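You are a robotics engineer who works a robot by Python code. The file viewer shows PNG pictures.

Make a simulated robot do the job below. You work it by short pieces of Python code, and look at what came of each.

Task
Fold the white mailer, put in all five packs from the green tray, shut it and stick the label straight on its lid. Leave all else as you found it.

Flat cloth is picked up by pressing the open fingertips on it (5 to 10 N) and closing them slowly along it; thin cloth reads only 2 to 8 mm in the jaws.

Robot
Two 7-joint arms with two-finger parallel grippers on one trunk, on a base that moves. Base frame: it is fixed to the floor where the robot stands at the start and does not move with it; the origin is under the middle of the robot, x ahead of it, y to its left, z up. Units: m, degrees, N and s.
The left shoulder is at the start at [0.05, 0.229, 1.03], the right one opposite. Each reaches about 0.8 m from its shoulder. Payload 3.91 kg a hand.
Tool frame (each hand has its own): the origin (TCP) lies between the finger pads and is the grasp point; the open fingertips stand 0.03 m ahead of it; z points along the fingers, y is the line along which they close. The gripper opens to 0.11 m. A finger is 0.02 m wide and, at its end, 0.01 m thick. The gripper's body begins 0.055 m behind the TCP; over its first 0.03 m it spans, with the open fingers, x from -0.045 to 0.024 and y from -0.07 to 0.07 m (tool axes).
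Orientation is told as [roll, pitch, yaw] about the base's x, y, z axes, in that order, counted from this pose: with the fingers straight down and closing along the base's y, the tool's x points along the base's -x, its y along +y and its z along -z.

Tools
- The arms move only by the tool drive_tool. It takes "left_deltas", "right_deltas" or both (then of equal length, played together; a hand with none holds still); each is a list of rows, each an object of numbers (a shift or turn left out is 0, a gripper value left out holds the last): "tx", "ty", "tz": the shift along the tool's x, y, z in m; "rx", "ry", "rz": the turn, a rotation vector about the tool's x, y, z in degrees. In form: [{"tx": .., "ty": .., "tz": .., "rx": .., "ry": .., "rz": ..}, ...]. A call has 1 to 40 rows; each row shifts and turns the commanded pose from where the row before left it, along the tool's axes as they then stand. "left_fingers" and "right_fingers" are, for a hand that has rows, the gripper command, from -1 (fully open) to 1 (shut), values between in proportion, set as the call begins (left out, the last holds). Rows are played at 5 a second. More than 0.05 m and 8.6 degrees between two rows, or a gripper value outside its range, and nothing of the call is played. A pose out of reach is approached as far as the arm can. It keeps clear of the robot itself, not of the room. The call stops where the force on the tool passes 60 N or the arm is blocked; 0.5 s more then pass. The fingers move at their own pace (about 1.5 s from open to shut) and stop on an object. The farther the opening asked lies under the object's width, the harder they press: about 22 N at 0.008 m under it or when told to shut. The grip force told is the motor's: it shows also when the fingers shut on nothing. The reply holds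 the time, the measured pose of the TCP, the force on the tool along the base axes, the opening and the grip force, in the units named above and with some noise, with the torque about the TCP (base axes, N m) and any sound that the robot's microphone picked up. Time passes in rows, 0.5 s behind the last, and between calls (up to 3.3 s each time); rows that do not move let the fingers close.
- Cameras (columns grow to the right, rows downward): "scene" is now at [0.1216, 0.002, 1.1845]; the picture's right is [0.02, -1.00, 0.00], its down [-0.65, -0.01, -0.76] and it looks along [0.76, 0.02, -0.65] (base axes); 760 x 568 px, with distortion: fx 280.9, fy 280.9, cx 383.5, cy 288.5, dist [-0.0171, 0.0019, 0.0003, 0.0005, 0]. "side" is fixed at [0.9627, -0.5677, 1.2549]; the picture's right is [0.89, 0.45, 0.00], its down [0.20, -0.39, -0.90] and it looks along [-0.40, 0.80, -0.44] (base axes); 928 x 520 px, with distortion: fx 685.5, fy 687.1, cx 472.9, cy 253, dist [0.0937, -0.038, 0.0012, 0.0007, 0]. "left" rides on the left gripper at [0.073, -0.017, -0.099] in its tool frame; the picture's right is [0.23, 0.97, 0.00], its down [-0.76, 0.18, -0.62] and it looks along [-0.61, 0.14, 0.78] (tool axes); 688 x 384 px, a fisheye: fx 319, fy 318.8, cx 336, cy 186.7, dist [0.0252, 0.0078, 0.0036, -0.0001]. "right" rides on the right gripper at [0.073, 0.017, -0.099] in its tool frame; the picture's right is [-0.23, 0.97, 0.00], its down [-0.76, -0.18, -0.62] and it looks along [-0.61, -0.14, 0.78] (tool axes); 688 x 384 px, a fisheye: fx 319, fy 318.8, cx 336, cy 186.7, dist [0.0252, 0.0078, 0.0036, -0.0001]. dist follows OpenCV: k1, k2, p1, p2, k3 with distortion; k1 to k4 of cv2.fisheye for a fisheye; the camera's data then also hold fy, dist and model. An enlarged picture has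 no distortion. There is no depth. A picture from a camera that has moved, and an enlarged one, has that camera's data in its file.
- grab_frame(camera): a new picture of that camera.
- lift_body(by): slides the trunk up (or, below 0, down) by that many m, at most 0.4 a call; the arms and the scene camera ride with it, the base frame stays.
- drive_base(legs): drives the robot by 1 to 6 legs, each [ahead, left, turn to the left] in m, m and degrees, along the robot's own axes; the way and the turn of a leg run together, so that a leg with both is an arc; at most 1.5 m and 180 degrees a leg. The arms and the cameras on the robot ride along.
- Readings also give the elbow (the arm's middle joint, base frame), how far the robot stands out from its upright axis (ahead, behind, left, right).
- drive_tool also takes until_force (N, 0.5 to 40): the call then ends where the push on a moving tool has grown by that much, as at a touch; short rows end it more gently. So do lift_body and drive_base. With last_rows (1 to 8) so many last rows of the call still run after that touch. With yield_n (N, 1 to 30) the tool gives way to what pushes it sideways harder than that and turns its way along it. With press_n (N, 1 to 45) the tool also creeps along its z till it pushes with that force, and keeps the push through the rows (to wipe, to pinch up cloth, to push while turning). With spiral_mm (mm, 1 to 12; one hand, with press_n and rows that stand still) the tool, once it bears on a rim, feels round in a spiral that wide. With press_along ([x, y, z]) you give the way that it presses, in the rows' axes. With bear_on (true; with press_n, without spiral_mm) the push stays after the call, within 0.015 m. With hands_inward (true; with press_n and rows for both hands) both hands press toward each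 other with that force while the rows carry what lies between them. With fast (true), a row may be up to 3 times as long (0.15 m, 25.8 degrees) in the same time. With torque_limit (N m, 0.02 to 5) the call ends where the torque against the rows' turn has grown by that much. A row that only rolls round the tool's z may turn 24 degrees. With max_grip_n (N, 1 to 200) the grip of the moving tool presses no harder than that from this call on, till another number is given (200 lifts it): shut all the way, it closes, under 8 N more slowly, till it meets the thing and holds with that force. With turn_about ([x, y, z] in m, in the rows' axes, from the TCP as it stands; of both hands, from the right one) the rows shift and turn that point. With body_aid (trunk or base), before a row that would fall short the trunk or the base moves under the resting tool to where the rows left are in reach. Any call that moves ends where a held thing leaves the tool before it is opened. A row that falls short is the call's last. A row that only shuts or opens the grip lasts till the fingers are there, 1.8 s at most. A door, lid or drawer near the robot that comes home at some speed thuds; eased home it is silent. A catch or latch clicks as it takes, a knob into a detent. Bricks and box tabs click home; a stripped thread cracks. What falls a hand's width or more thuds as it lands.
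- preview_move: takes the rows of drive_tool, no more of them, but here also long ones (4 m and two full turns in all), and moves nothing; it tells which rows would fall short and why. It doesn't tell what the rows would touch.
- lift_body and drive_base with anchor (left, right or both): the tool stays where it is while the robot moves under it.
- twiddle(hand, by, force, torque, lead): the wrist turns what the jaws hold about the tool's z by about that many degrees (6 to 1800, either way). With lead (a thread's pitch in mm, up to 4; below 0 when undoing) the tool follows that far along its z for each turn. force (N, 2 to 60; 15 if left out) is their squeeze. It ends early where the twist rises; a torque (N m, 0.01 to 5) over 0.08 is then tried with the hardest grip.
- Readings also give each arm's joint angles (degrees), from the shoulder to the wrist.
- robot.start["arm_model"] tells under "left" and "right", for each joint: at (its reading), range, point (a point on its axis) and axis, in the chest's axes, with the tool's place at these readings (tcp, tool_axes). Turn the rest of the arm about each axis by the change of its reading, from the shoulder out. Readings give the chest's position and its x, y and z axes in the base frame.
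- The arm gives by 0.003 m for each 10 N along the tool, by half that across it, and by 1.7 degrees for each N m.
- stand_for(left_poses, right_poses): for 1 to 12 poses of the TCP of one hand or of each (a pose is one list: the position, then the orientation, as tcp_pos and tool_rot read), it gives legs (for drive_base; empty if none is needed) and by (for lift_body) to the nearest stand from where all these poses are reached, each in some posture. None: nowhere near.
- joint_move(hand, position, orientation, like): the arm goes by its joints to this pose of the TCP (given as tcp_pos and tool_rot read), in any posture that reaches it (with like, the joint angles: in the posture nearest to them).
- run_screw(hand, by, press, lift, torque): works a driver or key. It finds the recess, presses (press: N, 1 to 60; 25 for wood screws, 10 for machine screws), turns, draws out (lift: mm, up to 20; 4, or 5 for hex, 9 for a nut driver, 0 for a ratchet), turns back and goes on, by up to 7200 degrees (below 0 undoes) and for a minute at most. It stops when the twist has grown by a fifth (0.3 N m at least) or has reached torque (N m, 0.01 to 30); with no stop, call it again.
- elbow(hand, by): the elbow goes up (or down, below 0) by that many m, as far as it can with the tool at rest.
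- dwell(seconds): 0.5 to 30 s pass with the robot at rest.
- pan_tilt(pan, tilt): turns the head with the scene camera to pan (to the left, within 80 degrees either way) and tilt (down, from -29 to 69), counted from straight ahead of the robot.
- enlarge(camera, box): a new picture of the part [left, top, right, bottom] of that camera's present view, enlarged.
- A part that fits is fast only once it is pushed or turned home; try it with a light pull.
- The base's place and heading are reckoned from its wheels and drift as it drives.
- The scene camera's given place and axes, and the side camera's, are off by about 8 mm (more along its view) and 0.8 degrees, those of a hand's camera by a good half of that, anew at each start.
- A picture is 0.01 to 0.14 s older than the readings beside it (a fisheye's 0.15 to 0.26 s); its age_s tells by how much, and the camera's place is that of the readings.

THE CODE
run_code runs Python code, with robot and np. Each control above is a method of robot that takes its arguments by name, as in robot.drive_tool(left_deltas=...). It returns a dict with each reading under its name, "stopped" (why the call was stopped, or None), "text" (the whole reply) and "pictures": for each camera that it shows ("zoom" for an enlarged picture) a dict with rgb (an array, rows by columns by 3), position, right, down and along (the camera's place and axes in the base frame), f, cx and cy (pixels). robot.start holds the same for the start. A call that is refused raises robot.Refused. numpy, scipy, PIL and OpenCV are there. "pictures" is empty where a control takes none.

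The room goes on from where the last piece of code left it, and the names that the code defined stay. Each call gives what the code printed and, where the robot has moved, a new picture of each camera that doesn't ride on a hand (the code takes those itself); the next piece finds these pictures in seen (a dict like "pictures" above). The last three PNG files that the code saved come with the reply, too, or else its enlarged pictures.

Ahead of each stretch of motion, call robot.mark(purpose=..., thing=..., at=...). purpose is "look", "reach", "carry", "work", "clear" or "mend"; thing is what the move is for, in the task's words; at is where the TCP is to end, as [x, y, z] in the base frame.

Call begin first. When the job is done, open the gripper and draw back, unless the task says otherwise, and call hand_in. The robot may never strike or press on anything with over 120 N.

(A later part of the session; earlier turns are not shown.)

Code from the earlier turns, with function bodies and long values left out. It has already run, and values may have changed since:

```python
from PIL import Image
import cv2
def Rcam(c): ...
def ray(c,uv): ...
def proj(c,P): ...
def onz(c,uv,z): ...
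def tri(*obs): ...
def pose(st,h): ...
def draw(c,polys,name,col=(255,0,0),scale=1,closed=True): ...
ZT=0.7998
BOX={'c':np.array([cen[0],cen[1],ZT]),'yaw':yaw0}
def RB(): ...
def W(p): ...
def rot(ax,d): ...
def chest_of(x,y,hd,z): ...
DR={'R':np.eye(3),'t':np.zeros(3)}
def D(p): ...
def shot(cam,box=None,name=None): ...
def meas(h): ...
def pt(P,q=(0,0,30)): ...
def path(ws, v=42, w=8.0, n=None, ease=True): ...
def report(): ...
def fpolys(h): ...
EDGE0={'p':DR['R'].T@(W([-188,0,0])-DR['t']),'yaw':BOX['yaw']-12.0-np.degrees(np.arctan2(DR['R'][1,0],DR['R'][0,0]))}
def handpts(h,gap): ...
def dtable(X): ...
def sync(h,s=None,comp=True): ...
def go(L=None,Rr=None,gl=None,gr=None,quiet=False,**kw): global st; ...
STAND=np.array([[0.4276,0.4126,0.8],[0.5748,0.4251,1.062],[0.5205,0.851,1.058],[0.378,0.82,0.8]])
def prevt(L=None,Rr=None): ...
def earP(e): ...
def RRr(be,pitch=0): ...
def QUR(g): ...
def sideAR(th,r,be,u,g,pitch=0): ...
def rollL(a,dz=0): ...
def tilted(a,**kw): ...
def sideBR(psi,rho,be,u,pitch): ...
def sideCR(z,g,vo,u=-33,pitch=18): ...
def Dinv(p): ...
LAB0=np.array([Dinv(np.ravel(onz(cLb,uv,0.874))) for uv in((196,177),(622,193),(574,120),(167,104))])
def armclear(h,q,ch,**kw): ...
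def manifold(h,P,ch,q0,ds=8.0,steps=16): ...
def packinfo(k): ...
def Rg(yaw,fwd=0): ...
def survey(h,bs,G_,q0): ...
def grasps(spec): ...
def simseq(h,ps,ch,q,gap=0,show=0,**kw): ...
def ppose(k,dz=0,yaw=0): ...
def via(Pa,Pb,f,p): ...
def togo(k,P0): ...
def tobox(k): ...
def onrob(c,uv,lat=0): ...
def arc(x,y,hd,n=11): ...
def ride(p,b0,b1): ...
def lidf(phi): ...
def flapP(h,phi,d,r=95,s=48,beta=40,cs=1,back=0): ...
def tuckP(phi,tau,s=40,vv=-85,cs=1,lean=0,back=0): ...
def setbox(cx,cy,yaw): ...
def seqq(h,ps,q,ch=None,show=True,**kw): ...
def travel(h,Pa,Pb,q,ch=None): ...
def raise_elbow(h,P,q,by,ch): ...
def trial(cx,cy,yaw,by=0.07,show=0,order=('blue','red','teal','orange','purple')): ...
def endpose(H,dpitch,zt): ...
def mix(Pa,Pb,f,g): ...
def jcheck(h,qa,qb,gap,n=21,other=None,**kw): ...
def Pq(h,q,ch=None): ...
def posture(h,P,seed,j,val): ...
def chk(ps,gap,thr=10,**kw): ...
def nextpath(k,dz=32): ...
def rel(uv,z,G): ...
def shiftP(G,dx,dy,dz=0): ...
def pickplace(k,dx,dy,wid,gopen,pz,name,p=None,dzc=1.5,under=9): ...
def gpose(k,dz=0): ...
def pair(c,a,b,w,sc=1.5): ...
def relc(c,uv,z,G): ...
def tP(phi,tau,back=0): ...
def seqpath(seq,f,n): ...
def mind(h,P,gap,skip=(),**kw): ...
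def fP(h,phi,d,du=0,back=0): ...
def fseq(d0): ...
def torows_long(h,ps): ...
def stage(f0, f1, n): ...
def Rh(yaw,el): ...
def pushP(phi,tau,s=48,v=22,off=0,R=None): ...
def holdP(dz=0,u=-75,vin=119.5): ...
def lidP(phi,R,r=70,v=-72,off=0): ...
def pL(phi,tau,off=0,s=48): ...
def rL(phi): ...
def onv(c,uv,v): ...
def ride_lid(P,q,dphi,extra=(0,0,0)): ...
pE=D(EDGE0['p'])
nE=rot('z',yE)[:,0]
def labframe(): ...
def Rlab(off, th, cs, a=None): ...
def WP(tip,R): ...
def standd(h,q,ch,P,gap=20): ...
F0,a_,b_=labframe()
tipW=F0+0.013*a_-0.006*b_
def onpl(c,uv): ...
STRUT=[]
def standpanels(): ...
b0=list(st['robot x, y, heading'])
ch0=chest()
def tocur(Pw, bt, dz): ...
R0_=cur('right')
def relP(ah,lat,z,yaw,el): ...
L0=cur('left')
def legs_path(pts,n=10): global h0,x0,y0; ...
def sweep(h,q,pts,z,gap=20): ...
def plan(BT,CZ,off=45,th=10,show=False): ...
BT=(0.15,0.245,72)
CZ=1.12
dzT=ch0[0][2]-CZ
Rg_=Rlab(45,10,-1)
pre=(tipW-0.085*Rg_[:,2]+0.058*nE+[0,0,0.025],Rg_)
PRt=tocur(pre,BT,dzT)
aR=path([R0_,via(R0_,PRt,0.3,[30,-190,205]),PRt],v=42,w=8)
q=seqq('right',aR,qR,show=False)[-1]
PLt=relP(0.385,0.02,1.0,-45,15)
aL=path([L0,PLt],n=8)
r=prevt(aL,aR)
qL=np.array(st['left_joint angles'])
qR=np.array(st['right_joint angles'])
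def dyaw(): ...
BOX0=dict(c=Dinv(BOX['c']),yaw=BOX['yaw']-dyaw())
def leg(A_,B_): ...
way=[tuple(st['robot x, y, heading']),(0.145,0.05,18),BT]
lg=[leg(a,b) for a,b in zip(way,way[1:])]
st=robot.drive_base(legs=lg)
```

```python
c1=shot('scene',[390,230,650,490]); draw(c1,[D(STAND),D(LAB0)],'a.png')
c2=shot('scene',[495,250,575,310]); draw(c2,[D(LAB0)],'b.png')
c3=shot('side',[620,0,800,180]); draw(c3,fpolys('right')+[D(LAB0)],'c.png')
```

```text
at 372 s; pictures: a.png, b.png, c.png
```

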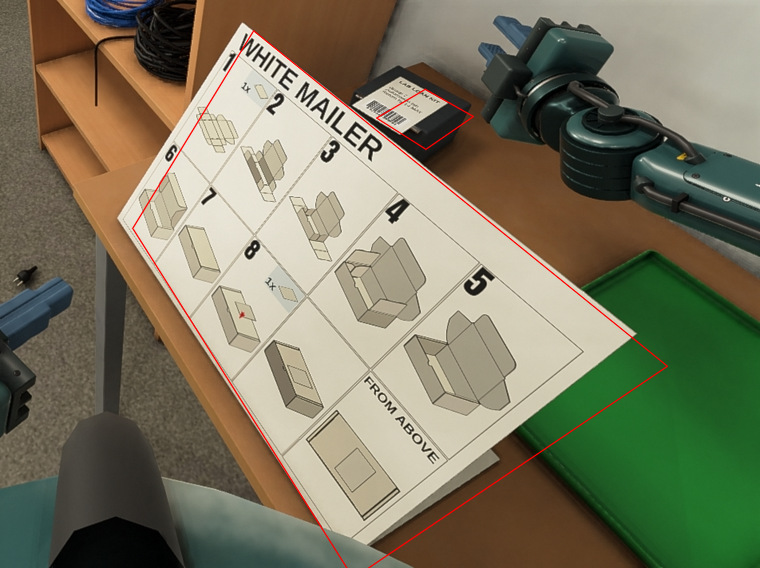

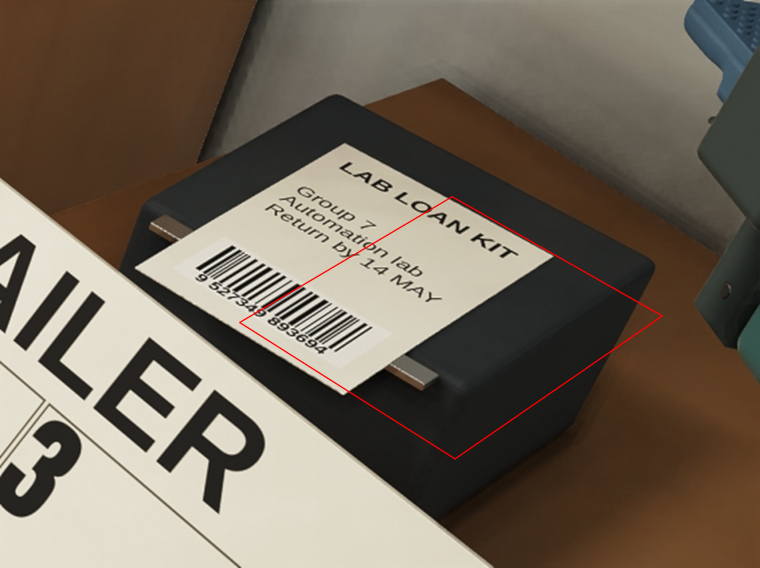

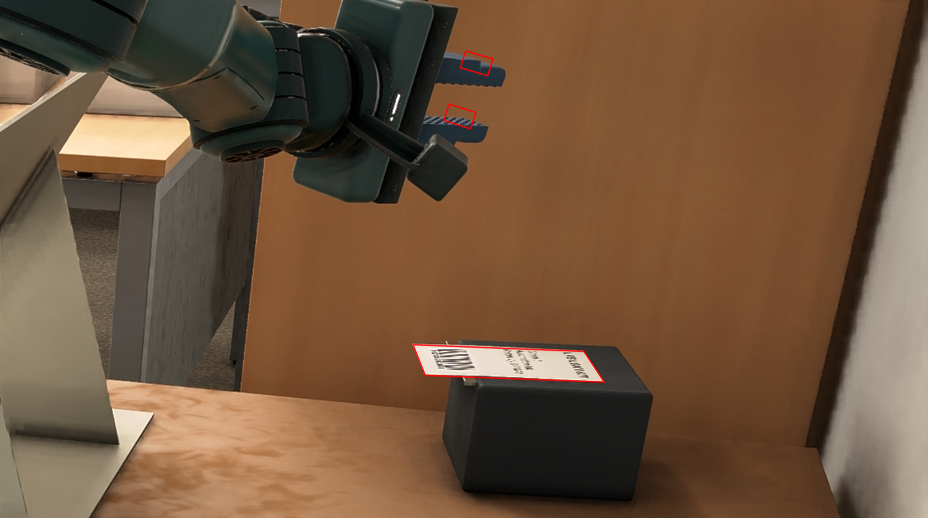

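```python
from scipy.optimize import least_squares
def fitdrift(obs,apply=True):
    R0,t0=DR['R'].copy(),DR['t'].copy(); c=np.array([0.7,0.6,0])
    def setx(x): Rz=rot('z',x[2]); DR['R']=Rz@R0; DR['t']=Rz@(t0-c)+c+np.r_[x[:2],0]/1000
    def f(x):
        setx(x); out=[]
        for cam,p,uv in obs: P=D(p); out+=list((proj(cam,P)[0]-uv)*np.linalg.norm(P-cam['position'])/cam['f']*1000)
        return np.array(out)
    s=least_squares(f,np.zeros(3)); setx(s.x); print(np.round(s.x,2),'res',np.round(s.fun,1))
    if not apply: DR['R'],DR['t']=R0,t0
obs=[(c2,LAB0[0],(345,394)),(c2,LAB0[1],(553,256)),(c2,LAB0[2],(345,144)),(c2,LAB0[3],(136,267)),(c1,STAND[1],(636,334)),(c1,STAND[2],(243,23)),(c1,STAND[3],(118,217))]
fitdrift(obs); BOX['c']=D(BOX0['c']); BOX['yaw']=BOX0['yaw']+dyaw(); print(dyaw(),DR['t'])
draw(c2,[D(LAB0)],'b.png'); c3=shot('side',[620,0,800,180]); draw(c3,fpolys('right')+[D(LAB0)],'c.png'); draw(c1,[D(STAND),D(LAB0)]+fpolys('right')+fpolys('left'),'a.png')
print('label by scene',np.round([np.ravel(onz(c2,np.array(o[2],float),0.874)) for o in obs[:4]],4)); print(np.round(D(LAB0),4))
pE=D(EDGE0['p']); yE=EDGE0['yaw']+dyaw(); nE=rot('z',yE)[:,0]; x0,y0,h0=st['robot x, y, heading']; print('to edge',(pE-[x0,y0,0])@nE)
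```

```text
[-3.06 29.26  2.25] res [  4.2   1.1  -0.6  -0.7   0.9   0.    3.7   1.4  -0.6  -3.9 -10.8  -1.1   2.9   4.8]
2.7749231864510473 [ 0.0225 -0.0049  0.    ]
label by scene [[0.7487 0.8098 0.874 ]
 [0.8569 0.8475 0.874 ]
 [0.832  0.9187 0.874 ]
 [0.7239 0.8816 0.874 ]]
[[0.7513 0.8076 0.874 ]
 [0.8572 0.8485 0.874 ]
 [0.8327 0.9185 0.874 ]
 [0.726  0.879  0.874 ]]
to edge 0.2809634136686179
at 372 s; pictures: b.png, c.png, a.png
```

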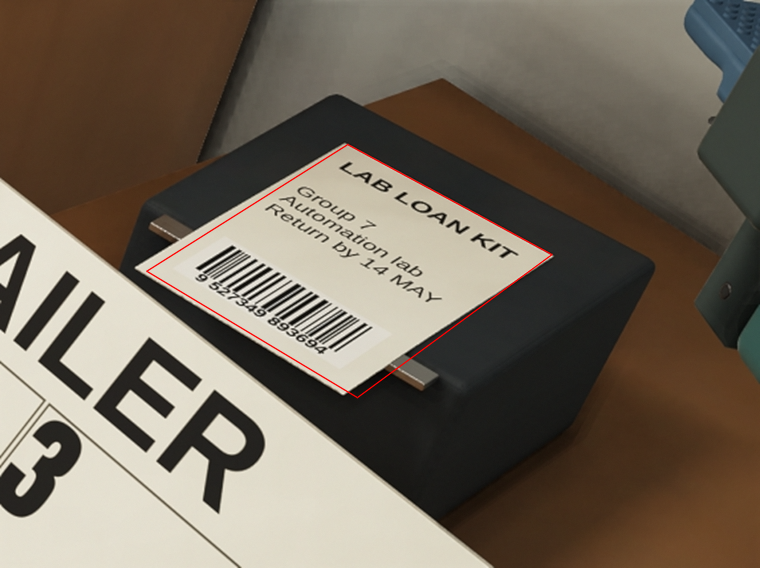

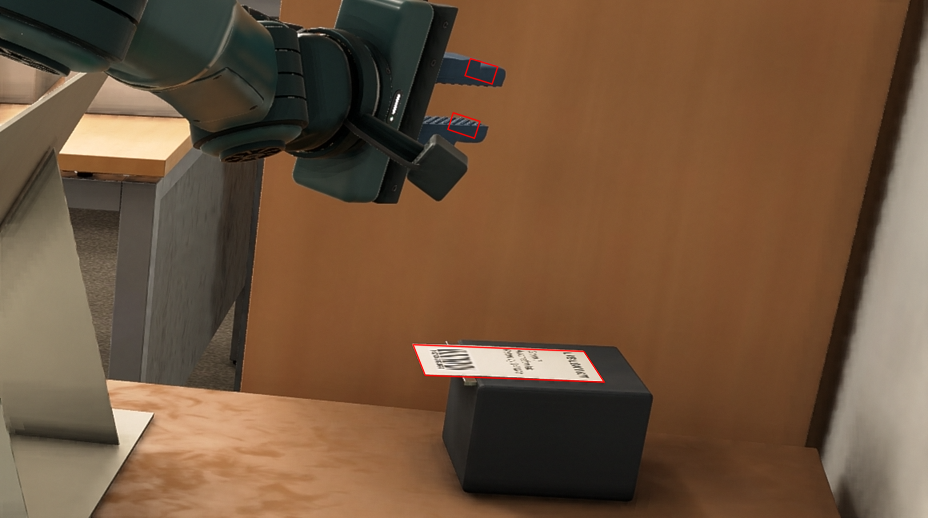

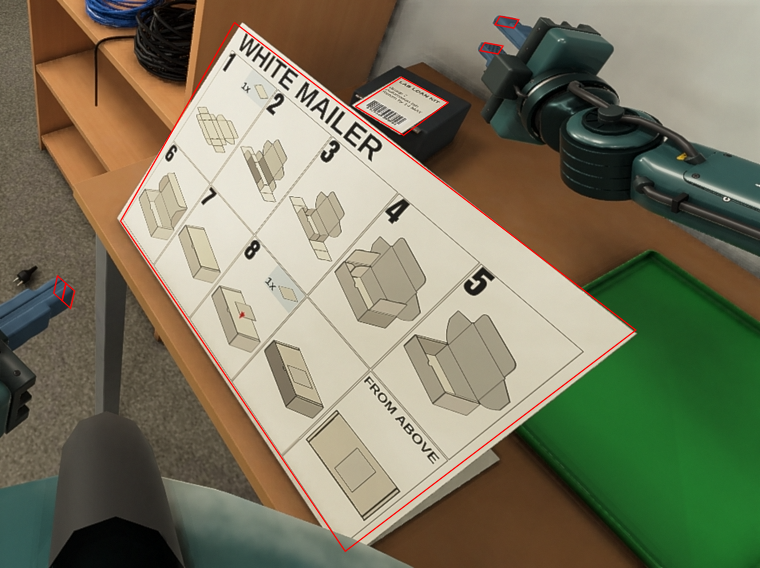

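```python
import inspect
LABM=np.array([[0.7487,0.8098,0.874],[0.8569,0.8475,0.874],[0.832,0.9187,0.874],[0.7239,0.8816,0.874]])
print(D(LAB0)); 
LAB0_old=LAB0.copy()
cs=shot('scene',None,'a.png'); cd=shot('side',None,'b.png'); cr=shot('right',None,'c.png')
draw(cs,[LABM],'a.png',scale=1.5); draw(cd,[LABM],'b.png',scale=1.3); draw(cr,[LABM],'c.png',scale=1.6)
report()
print(proj(cd,LABM),proj(cs,LABM),proj(cr,LABM))
```

```text
[[0.7513 0.8076 0.874 ]
 [0.8572 0.8485 0.874 ]
 [0.8327 0.9185 0.874 ]
 [0.726  0.879  0.874 ]]
t 372.5 stopped: None
left tcp [-696.2  561.3  207.6] tip [-673.3  579.1  199.8] err [0. 0. 0.] 0.0 F [ 0.4 -0.  -0.8] M [ 0.01 -0.02 -0.03] gap 0.0001 grip 15.5 q [ 38  52 -86 131 -33 -36  81]
right tcp [-178.9  773.5  261.9] tip [-171.   802.2  258.2] err [0. 0. 0.] 0.0 F [ 0.4  0.3 -0.3] M [ 0.02 -0.07 -0.05] gap 0.022 grip 0.0 q [ 53  62 -72  82 -32 -29  30]
   | stops so far: 2, the hardest at 79 N
[[693.8651 130.2611]
 [758.1612 132.5976]
 [750.9645 121.7498]
 [690.0178 119.6392]] [[531.4951 291.6217]
 [553.3494 276.9932]
 [531.4824 265.0733]
 [509.4155 278.1156]] [[593.1382  70.1743]
 [515.5505 -51.3344]
 [492.4779   1.7781]
 [547.735  103.3957]]
at 372 s; pictures: a.png, b.png, c.png
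```

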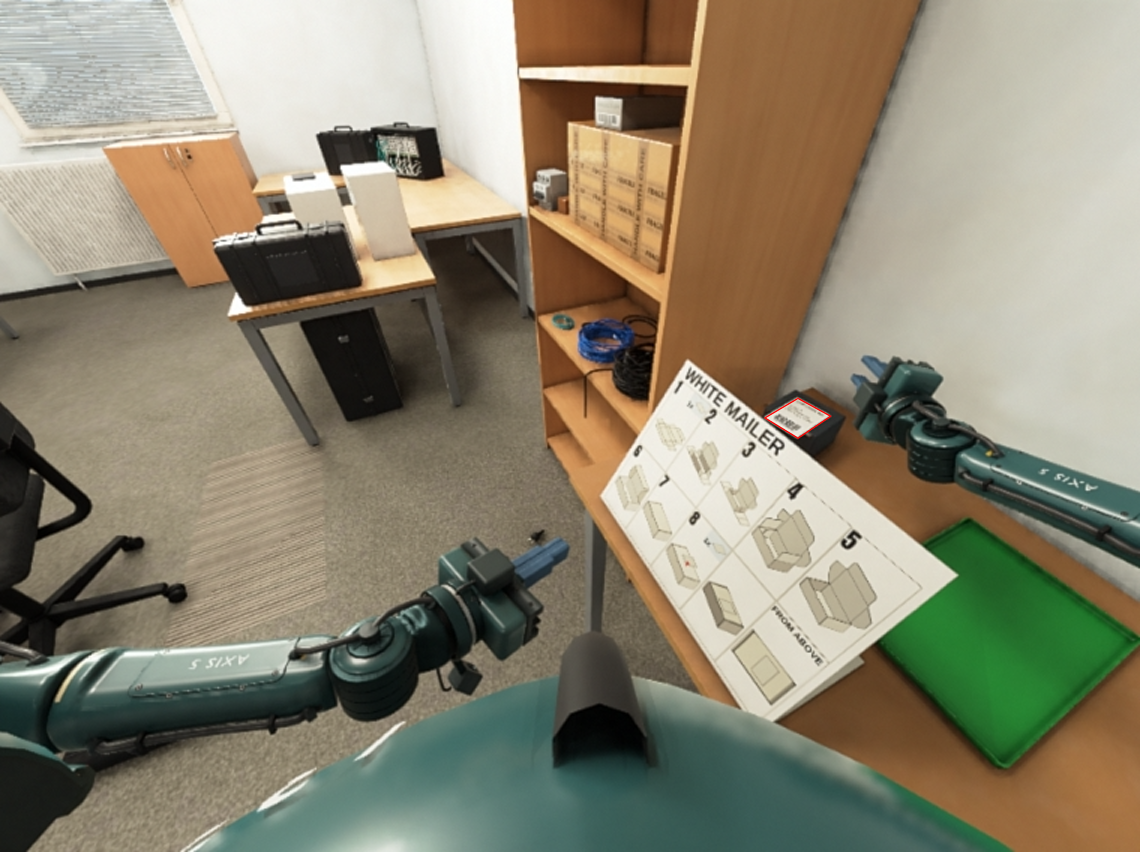

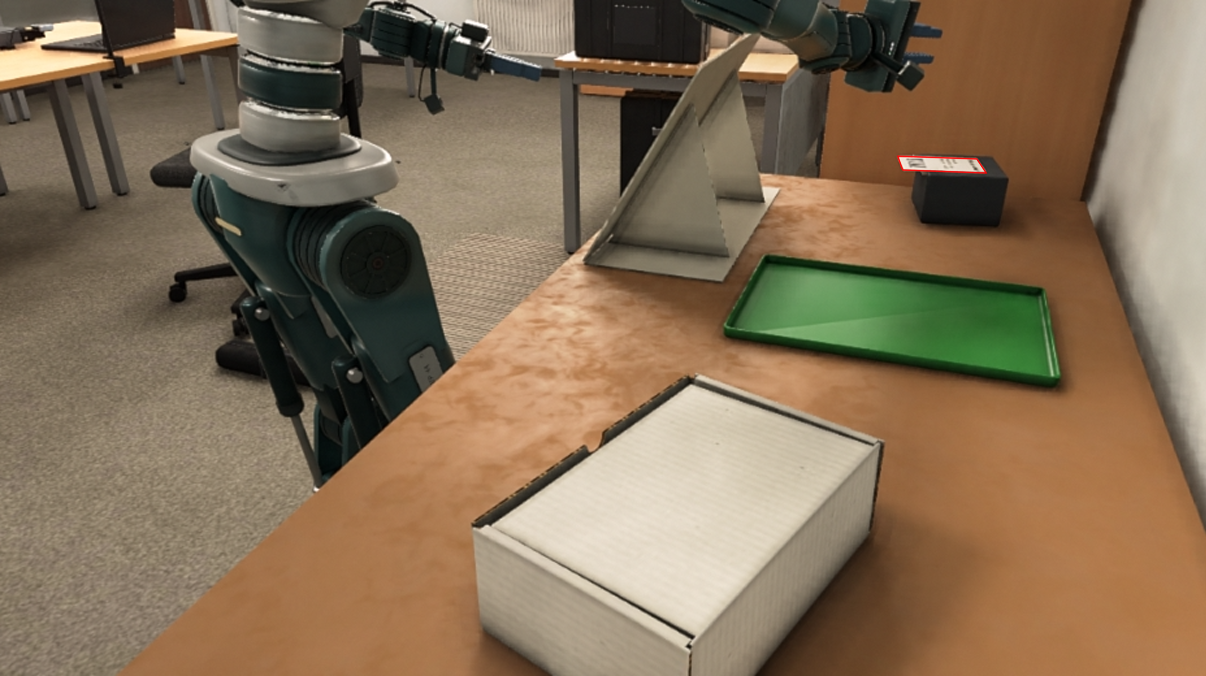

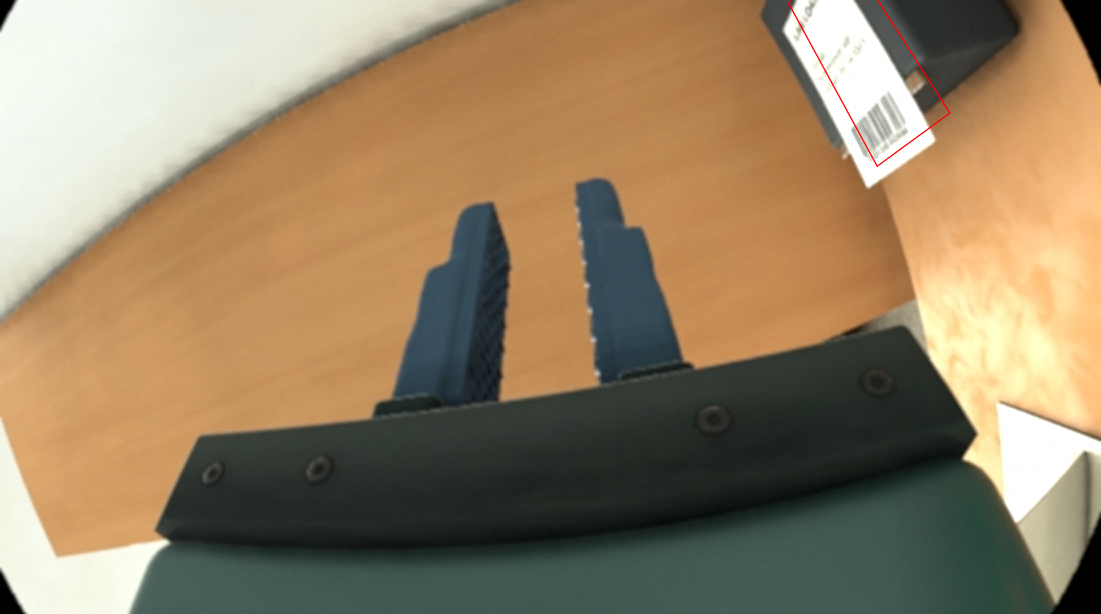

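```python
for n in ['CORR','CC','CAL']:
    if n in globals(): print(n,globals()[n])
zr=shot('right',[470,0,660,140],None); draw(zr,[LABM],'a.png')
zd=shot('side',[670,90,800,190],None); draw(zd,[LABM],'b.png')
zs=shot('scene',[490,245,580,315],None); draw(zs,[LABM],'c.png')
print(zr['rgb'].shape,zd['rgb'].shape,zs['rgb'].shape)
```

```text
CAL {'scene': array([-0.0005,  0.0039, -0.0111,  0.0088, -0.0125,  0.0057]), 'side': array([ 0.0023,  0.0029, -0.0012, -0.0065, -0.0009,  0.0018]), 'left': array([ 0.0005, -0.0003,  0.0007, -0.0006, -0.0048, -0.0002]), 'right': array([-0.0002,  0.0014,  0.0042,  0.0014, -0.0044,  0.0017])}
(688, 688, 3) (518, 928, 3) (568, 760, 3)
at 372 s; pictures: a.png, b.png, c.png
```

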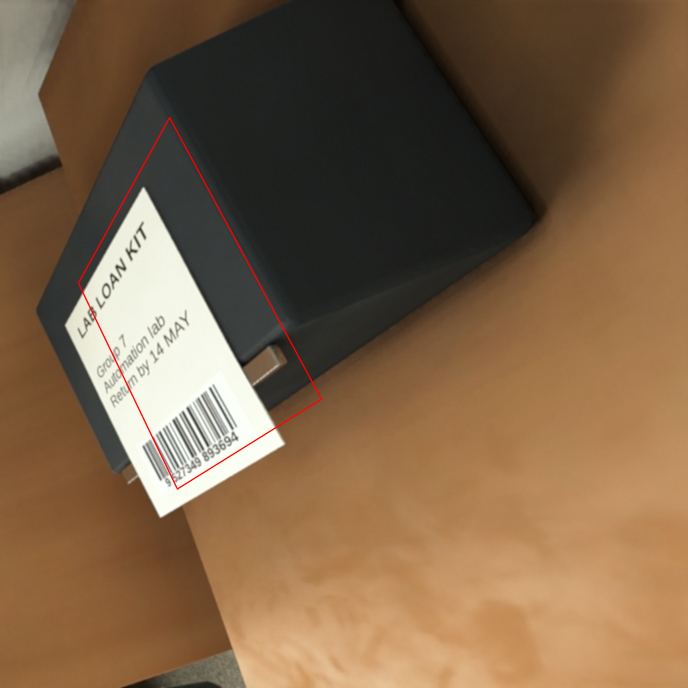

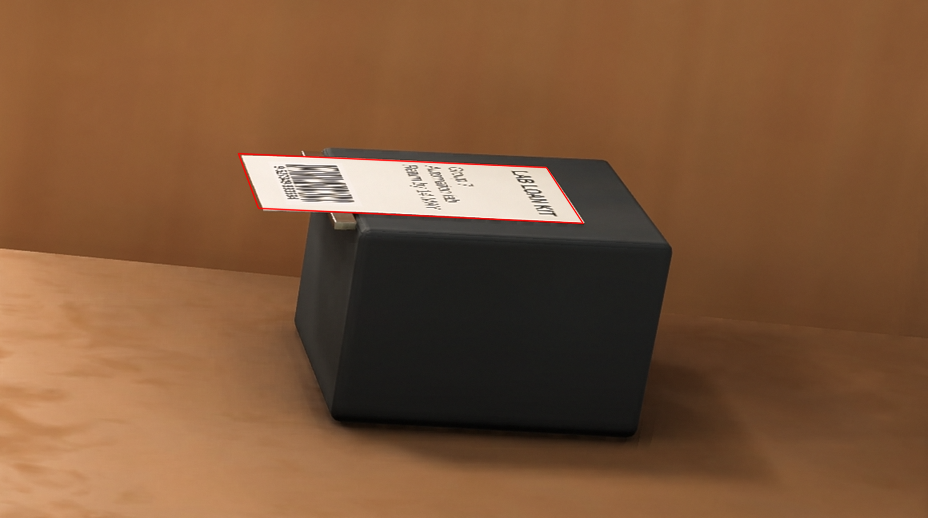

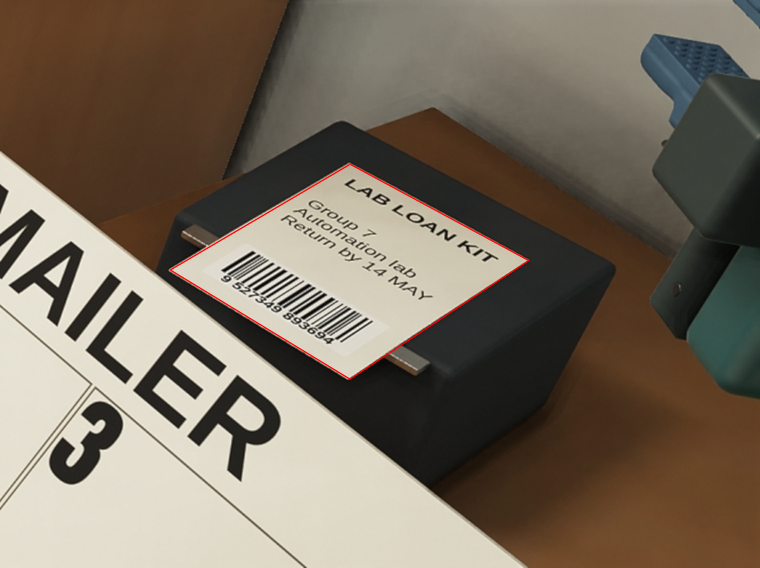

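```python
ur=[(284,444),(144,187),(65,324),(162,517)]; us=[(349,379),(528,260),(350,164),(170,270)]; ud=[(260,210),(583,222),(547,168),(238,153)]
for nm,a,ua,b,ub in(('r-s',zr,ur,zs,us),('r-d',zr,ur,zd,ud),('s-d',zs,us,zd,ud)):
    Q=[];rs=[]
    for i in range(4):
        P,r=tri((a,ua[i]),(b,ub[i])); Q.append(P); rs.append(r[0])
    Q=np.array(Q); print(nm,np.round(Q,4).tolist(),np.round(np.array(rs)*1000,1),'len',np.round(np.linalg.norm(Q[1]-Q[0])*1000,1),np.round(np.linalg.norm(Q[3]-Q[0])*1000,1))
for z in(0.864,0.874,0.884):
    Q=np.array([np.ravel(onz(zr,u,z)) for u in ur]); print(z,np.round(Q,4).tolist(),np.round(np.linalg.norm(Q[1]-Q[0])*1000,1),np.round(np.linalg.norm(Q[2]-Q[3])*1000,1),np.round(np.linalg.norm(Q[3]-Q[0])*1000,1),np.round(np.linalg.norm(Q[2]-Q[1])*1000,1))
print(zr['position'],zs['position'],zd['position'])
# finger overlays
P=meas('right'); H=handpts('right',22)
def fb(h,gap,P):
    g=gap/2; out=[]
    for s in(-1,1):
        for y in(g,g+10):
            out.append(W(np.array([[-10,s*y,5],[-10,s*y,30],[10,s*y,30],[10,s*y,5]])@P[1].T+P[0]))
    return out
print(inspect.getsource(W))
tipw=W(pt(P)); print(proj(cs,tipw),proj(cd,tipw))
z1=shot('scene',[545,215,635,285]); draw(z1,fb('right',22,P),'a.png')
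z2=shot('side',[650,0,770,70]); draw(z2,fb('right',22,P),'b.png')
z3=shot('right',[230,80,450,260]); draw(z3,fb('right',22,P),'c.png')
```

```text
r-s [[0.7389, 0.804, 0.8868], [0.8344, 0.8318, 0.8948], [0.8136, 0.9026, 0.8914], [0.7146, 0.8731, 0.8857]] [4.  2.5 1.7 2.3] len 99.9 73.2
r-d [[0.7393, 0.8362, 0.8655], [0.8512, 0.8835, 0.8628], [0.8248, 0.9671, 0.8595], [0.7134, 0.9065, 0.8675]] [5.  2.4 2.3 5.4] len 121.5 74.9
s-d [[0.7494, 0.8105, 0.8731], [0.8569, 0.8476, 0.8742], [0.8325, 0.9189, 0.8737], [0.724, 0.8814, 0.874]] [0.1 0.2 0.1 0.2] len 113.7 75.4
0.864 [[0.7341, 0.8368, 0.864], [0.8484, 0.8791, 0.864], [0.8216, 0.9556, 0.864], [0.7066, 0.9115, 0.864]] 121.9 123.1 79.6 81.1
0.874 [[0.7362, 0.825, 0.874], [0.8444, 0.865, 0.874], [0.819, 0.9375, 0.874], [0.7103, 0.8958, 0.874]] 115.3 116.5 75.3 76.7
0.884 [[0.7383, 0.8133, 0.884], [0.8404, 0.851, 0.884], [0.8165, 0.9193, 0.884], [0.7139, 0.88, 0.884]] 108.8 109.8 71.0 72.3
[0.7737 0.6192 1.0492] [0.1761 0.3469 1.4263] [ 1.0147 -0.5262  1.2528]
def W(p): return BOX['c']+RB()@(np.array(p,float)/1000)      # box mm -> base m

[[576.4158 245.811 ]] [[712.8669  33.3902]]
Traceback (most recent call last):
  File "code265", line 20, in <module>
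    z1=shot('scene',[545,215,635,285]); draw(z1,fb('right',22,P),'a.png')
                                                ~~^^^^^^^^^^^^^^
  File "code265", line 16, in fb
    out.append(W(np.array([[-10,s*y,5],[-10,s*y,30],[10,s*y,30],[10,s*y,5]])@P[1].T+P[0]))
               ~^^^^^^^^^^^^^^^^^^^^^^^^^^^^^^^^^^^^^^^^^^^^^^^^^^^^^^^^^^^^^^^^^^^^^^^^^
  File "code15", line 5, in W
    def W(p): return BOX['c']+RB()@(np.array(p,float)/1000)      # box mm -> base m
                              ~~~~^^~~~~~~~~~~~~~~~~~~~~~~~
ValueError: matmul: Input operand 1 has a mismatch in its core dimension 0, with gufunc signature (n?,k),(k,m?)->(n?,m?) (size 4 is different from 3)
at 372 s; pictures: 807_zoom.png
```

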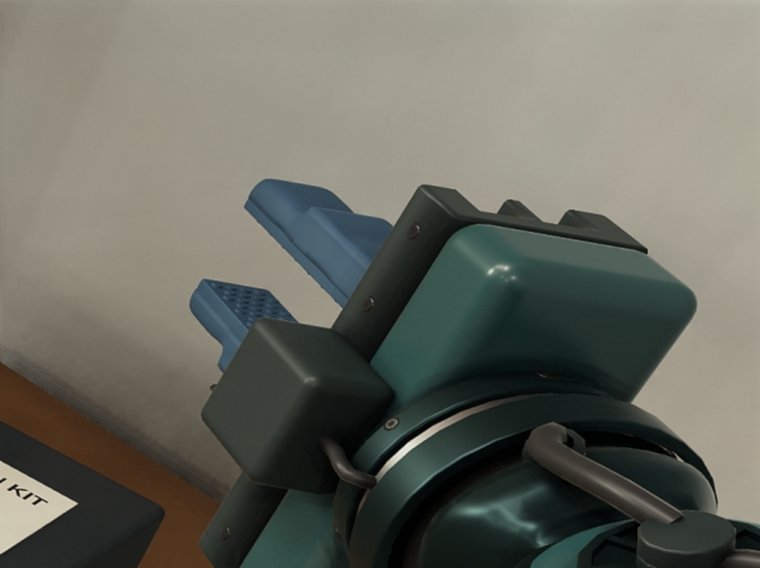

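```python
def WW(X): return BOX['c']+np.array(X,float)@RB().T/1000
def fb(h,gap,P):
    g=gap/2; out=[]
    for s in(-1,1):
        for y in(g,g+10):
            out.append(WW(np.array([[-10,s*y,5],[-10,s*y,30],[10,s*y,30],[10,s*y,5]])@P[1].T+P[0]))
    return out
z1=shot('scene',[545,215,635,285]); draw(z1,fb('right',22,P),'a.png')
z2=shot('side',[650,0,770,70]); draw(z2,fb('right',22,P),'b.png')
z3=shot('right',[230,80,450,260]); draw(z3,fb('right',22,P),'c.png')
raw=robot.grab_frame(camera='right')['pictures']['right']
pw,Rw=pose(st,'right'); print(Rw.T@(raw['position']-pw),Rw.T@raw['right'],Rw.T@raw['down'],Rw.T@raw['along'])
print(st['text'])
```

```text
[ 0.0732  0.0168 -0.0968] [-0.2272  0.9739  0.0007] [-0.7613 -0.1773 -0.6236] [-0.6072 -0.1423  0.7817]
t: 372.5
left_tcp_pos: [0.2082, 0.6063, 1.0074]
left_tool_rot: [-0.2, -75.0, 29.1]
left_contact_force: [0.4, -0.1, -0.8]
left_moment: [0.01, -0.02, -0.03]
left_finger_gap: 0.0001
left_grip_force: 15.5
left_joint angles: [37.7, 52.5, -85.9, 131.2, -32.9, -36.2, 81.2]
left_elbow: [-0.2484, 0.5403, 1.1083]
right_tcp_pos: [0.7524, 0.7349, 1.0617]
right_tool_rot: [-82.9, -7.0, 154.8]
right_contact_force: [0.4, 0.2, -0.3]
right_moment: [0.01, -0.07, -0.05]
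right_finger_gap: 0.022
right_grip_force: 0.0
right_joint angles: [53.3, 62.2, -72.2, 82.3, -31.7, -28.9, 30.0]
right_elbow: [0.6714, 0.2788, 1.1793]
trunk travel left (down, up): [-0.489, 0.014]
robot x, y, heading: [0.1503, 0.2395, 73.7]
stands out: [0.679, 0.295, 0.524, 0.556]
chest position: [0.1455, 0.2419, 1.2694]
chest axes: [[0.2809, 0.9597, -0.0009], [-0.9597, 0.2809, -0.0008], [-0.0005, 0.0011, 1.0]]
head pan, tilt: [0.1, 42.1]
stops so far: 2, the hardest at 79 N
at 372 s; pictures: a.png, b.png, c.png
```

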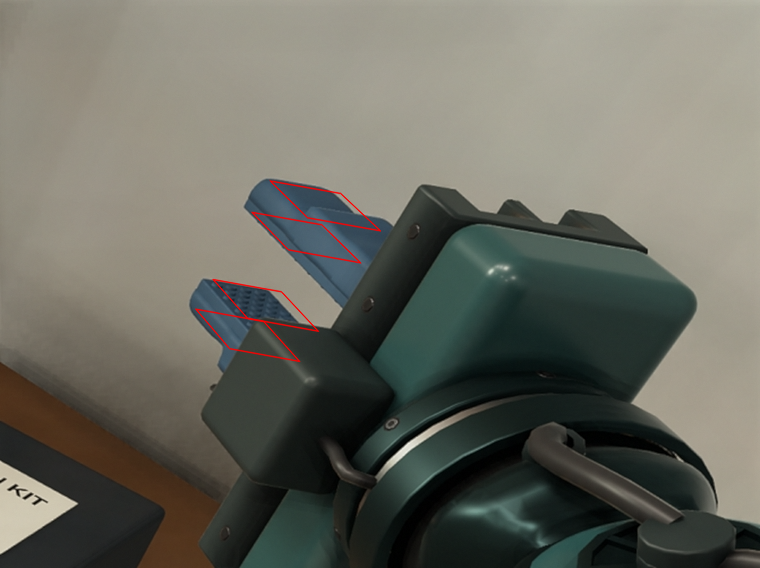

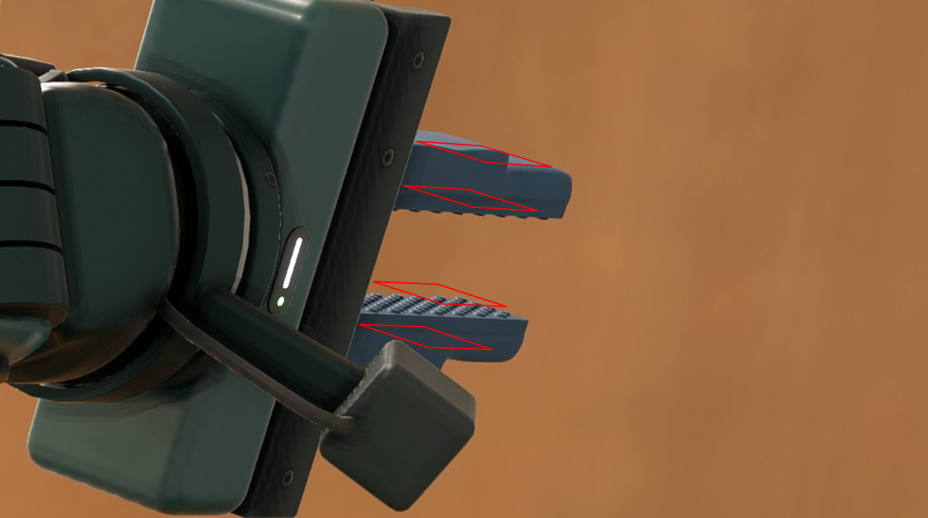

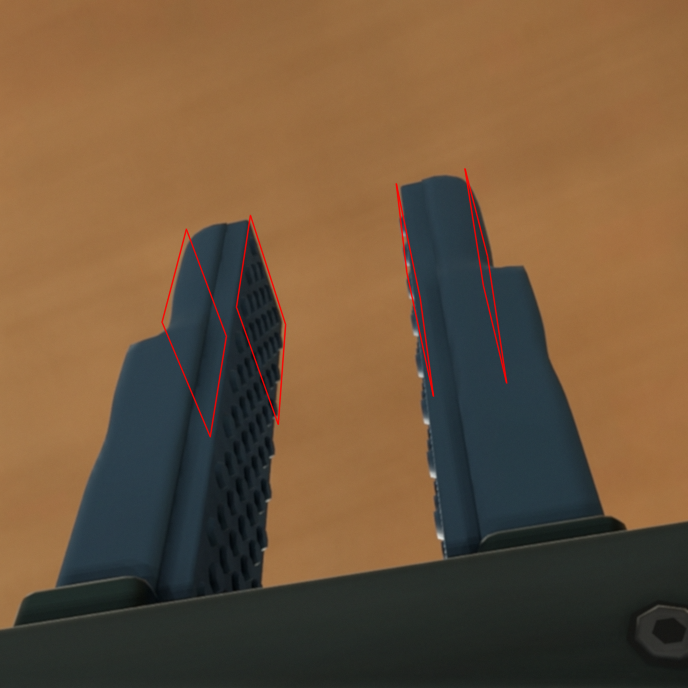

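```python
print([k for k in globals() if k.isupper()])
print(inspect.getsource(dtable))
cr=shot('right'); cl=shot('left')
polys=[D(STAND)]+[D(T) for T in STRUT]+[LABM]
draw(cr,polys,'a.png',scale=1.6); draw(cl,polys,'b.png',scale=1.6); draw(cs,polys,'c.png',scale=1.5)
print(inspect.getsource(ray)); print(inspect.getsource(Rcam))
print({k:v for k,v in zr.items() if k!='rgb'})
```

```text
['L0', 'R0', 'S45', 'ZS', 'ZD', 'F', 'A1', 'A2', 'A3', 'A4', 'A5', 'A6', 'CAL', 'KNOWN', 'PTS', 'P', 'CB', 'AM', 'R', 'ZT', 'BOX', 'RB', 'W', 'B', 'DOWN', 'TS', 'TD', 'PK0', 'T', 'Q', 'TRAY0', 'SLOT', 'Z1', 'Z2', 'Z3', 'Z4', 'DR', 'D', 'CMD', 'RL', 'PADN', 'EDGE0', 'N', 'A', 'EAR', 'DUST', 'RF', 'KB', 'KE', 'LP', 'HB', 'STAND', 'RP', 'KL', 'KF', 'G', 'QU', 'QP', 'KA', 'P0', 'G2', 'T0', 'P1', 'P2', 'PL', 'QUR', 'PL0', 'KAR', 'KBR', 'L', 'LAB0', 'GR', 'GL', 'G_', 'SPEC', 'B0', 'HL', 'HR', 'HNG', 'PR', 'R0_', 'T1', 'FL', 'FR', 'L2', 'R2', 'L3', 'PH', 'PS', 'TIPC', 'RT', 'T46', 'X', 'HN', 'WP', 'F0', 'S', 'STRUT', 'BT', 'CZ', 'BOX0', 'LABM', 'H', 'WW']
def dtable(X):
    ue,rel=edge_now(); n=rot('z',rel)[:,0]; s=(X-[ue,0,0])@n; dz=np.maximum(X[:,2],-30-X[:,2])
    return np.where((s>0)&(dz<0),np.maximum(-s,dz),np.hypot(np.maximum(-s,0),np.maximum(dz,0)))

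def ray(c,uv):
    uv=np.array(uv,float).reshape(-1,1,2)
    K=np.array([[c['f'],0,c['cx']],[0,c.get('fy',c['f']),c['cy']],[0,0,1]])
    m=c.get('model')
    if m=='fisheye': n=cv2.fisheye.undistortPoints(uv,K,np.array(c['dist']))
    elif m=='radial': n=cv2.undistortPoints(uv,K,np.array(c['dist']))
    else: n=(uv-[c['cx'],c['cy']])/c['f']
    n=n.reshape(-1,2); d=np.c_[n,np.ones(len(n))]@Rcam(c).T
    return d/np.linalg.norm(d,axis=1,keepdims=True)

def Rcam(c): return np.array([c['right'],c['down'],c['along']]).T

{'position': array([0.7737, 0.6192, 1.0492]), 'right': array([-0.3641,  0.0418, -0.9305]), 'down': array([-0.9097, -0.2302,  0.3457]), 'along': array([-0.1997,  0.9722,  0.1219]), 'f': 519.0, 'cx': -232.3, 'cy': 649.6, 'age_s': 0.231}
at 372 s; pictures: a.png, b.png, c.png
```

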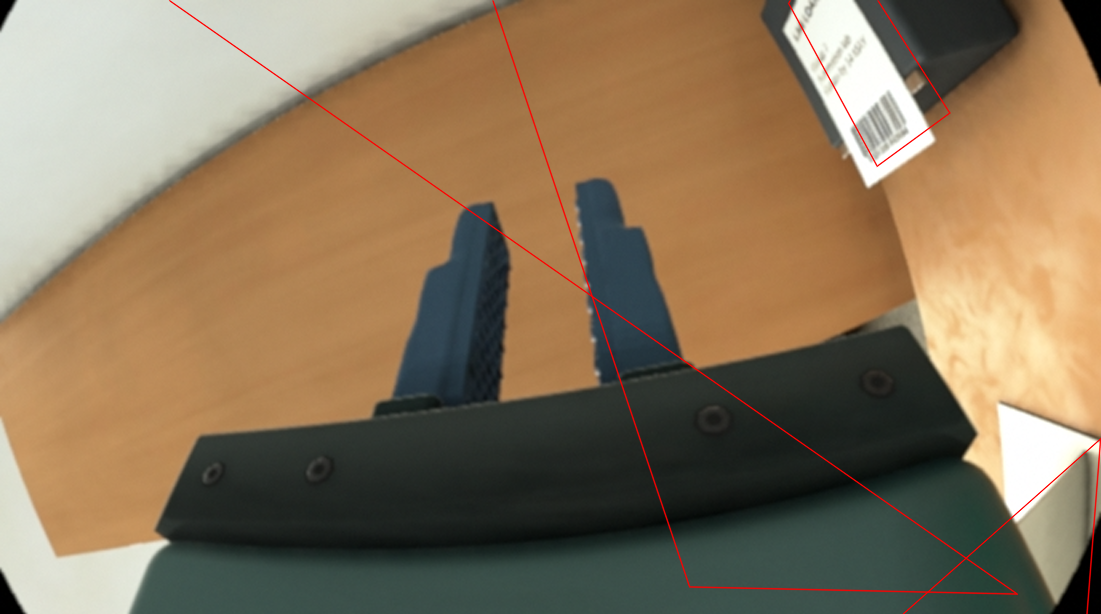

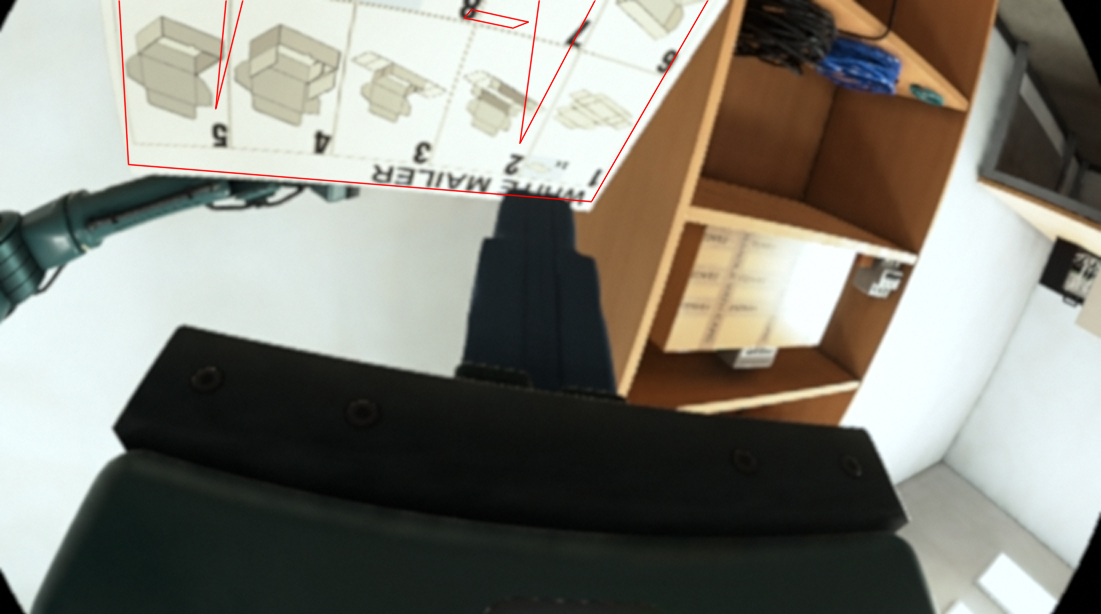

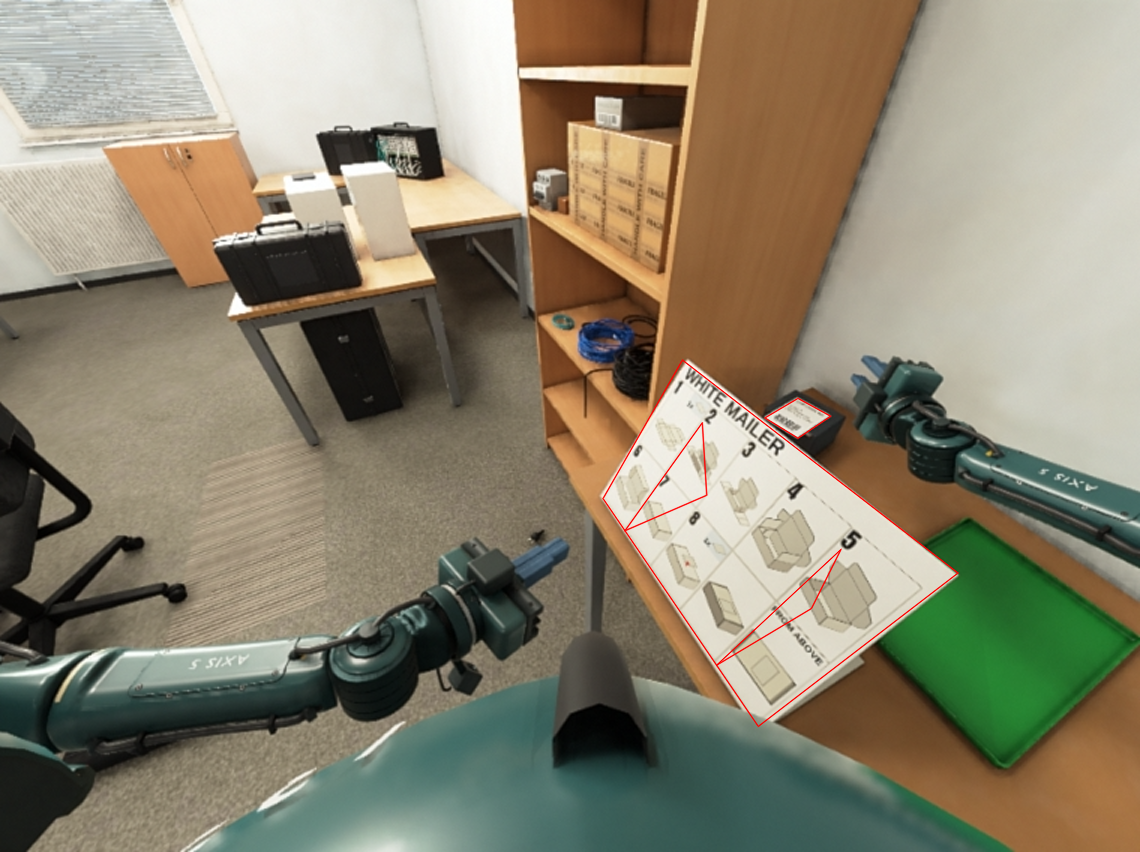

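```python
def rawz(cam,box): return robot.enlarge(camera=cam,box=[int(b) for b in box])['pictures']['zoom']
def tile(cs_,name,marks=None,sz=380):
    ims=[]
    for c in cs_:
        im=c['rgb']; ims.append(im)
    h=max(i.shape[0] for i in ims); out=np.concatenate([np.pad(i,((0,h-i.shape[0]),(0,4),(0,0))) for i in ims],1); Image.fromarray(out).save(name)
print(np.round(D(STAND),3))
for nm,c in(('scene',cs),('side',cd),('left',cl),('right',cr)): print(nm,np.round(proj(c,D(STAND))))
Zs=rawz('scene',[385,225,665,495]); Zd=rawz('side',[430,10,630,230]); Zl=rawz('left',[40,0,460,200])
Image.fromarray(cv2.resize(Zs['rgb'],None,fx=1.5,fy=1.5,interpolation=cv2.INTER_CUBIC)).save('a.png')
Image.fromarray(cv2.resize(Zd['rgb'],None,fx=1.5,fy=1.5,interpolation=cv2.INTER_CUBIC)).save('b.png')
Image.fromarray(cv2.resize(Zl['rgb'],None,fx=1.5,fy=1.5,interpolation=cv2.INTER_CUBIC)).save('c.png')
print(ZT,Zs['rgb'].shape,Zd['rgb'].shape,Zl['rgb'].shape)
```

```text
[[0.43  0.428 0.8  ]
 [0.576 0.448 1.062]
 [0.501 0.87  1.058]
 [0.36  0.832 0.8  ]]
scene [[505. 484.]
 [638. 382.]
 [454. 240.]
 [402. 332.]]
side [[449. 202.]
 [536.  53.]
 [590.  17.]
 [515. 137.]]
left [[  65. -160.]
 [  80.  102.]
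 [ 369.  126.]
 [ 469.  -47.]]
right [[  -1.  -75.]
 [ 254. -160.]
 [ 431.  366.]
 [ 635.  371.]]
0.7998 (568, 760, 3) (518, 928, 3) (688, 688, 3)
at 372 s; pictures: a.png, b.png, c.png
```

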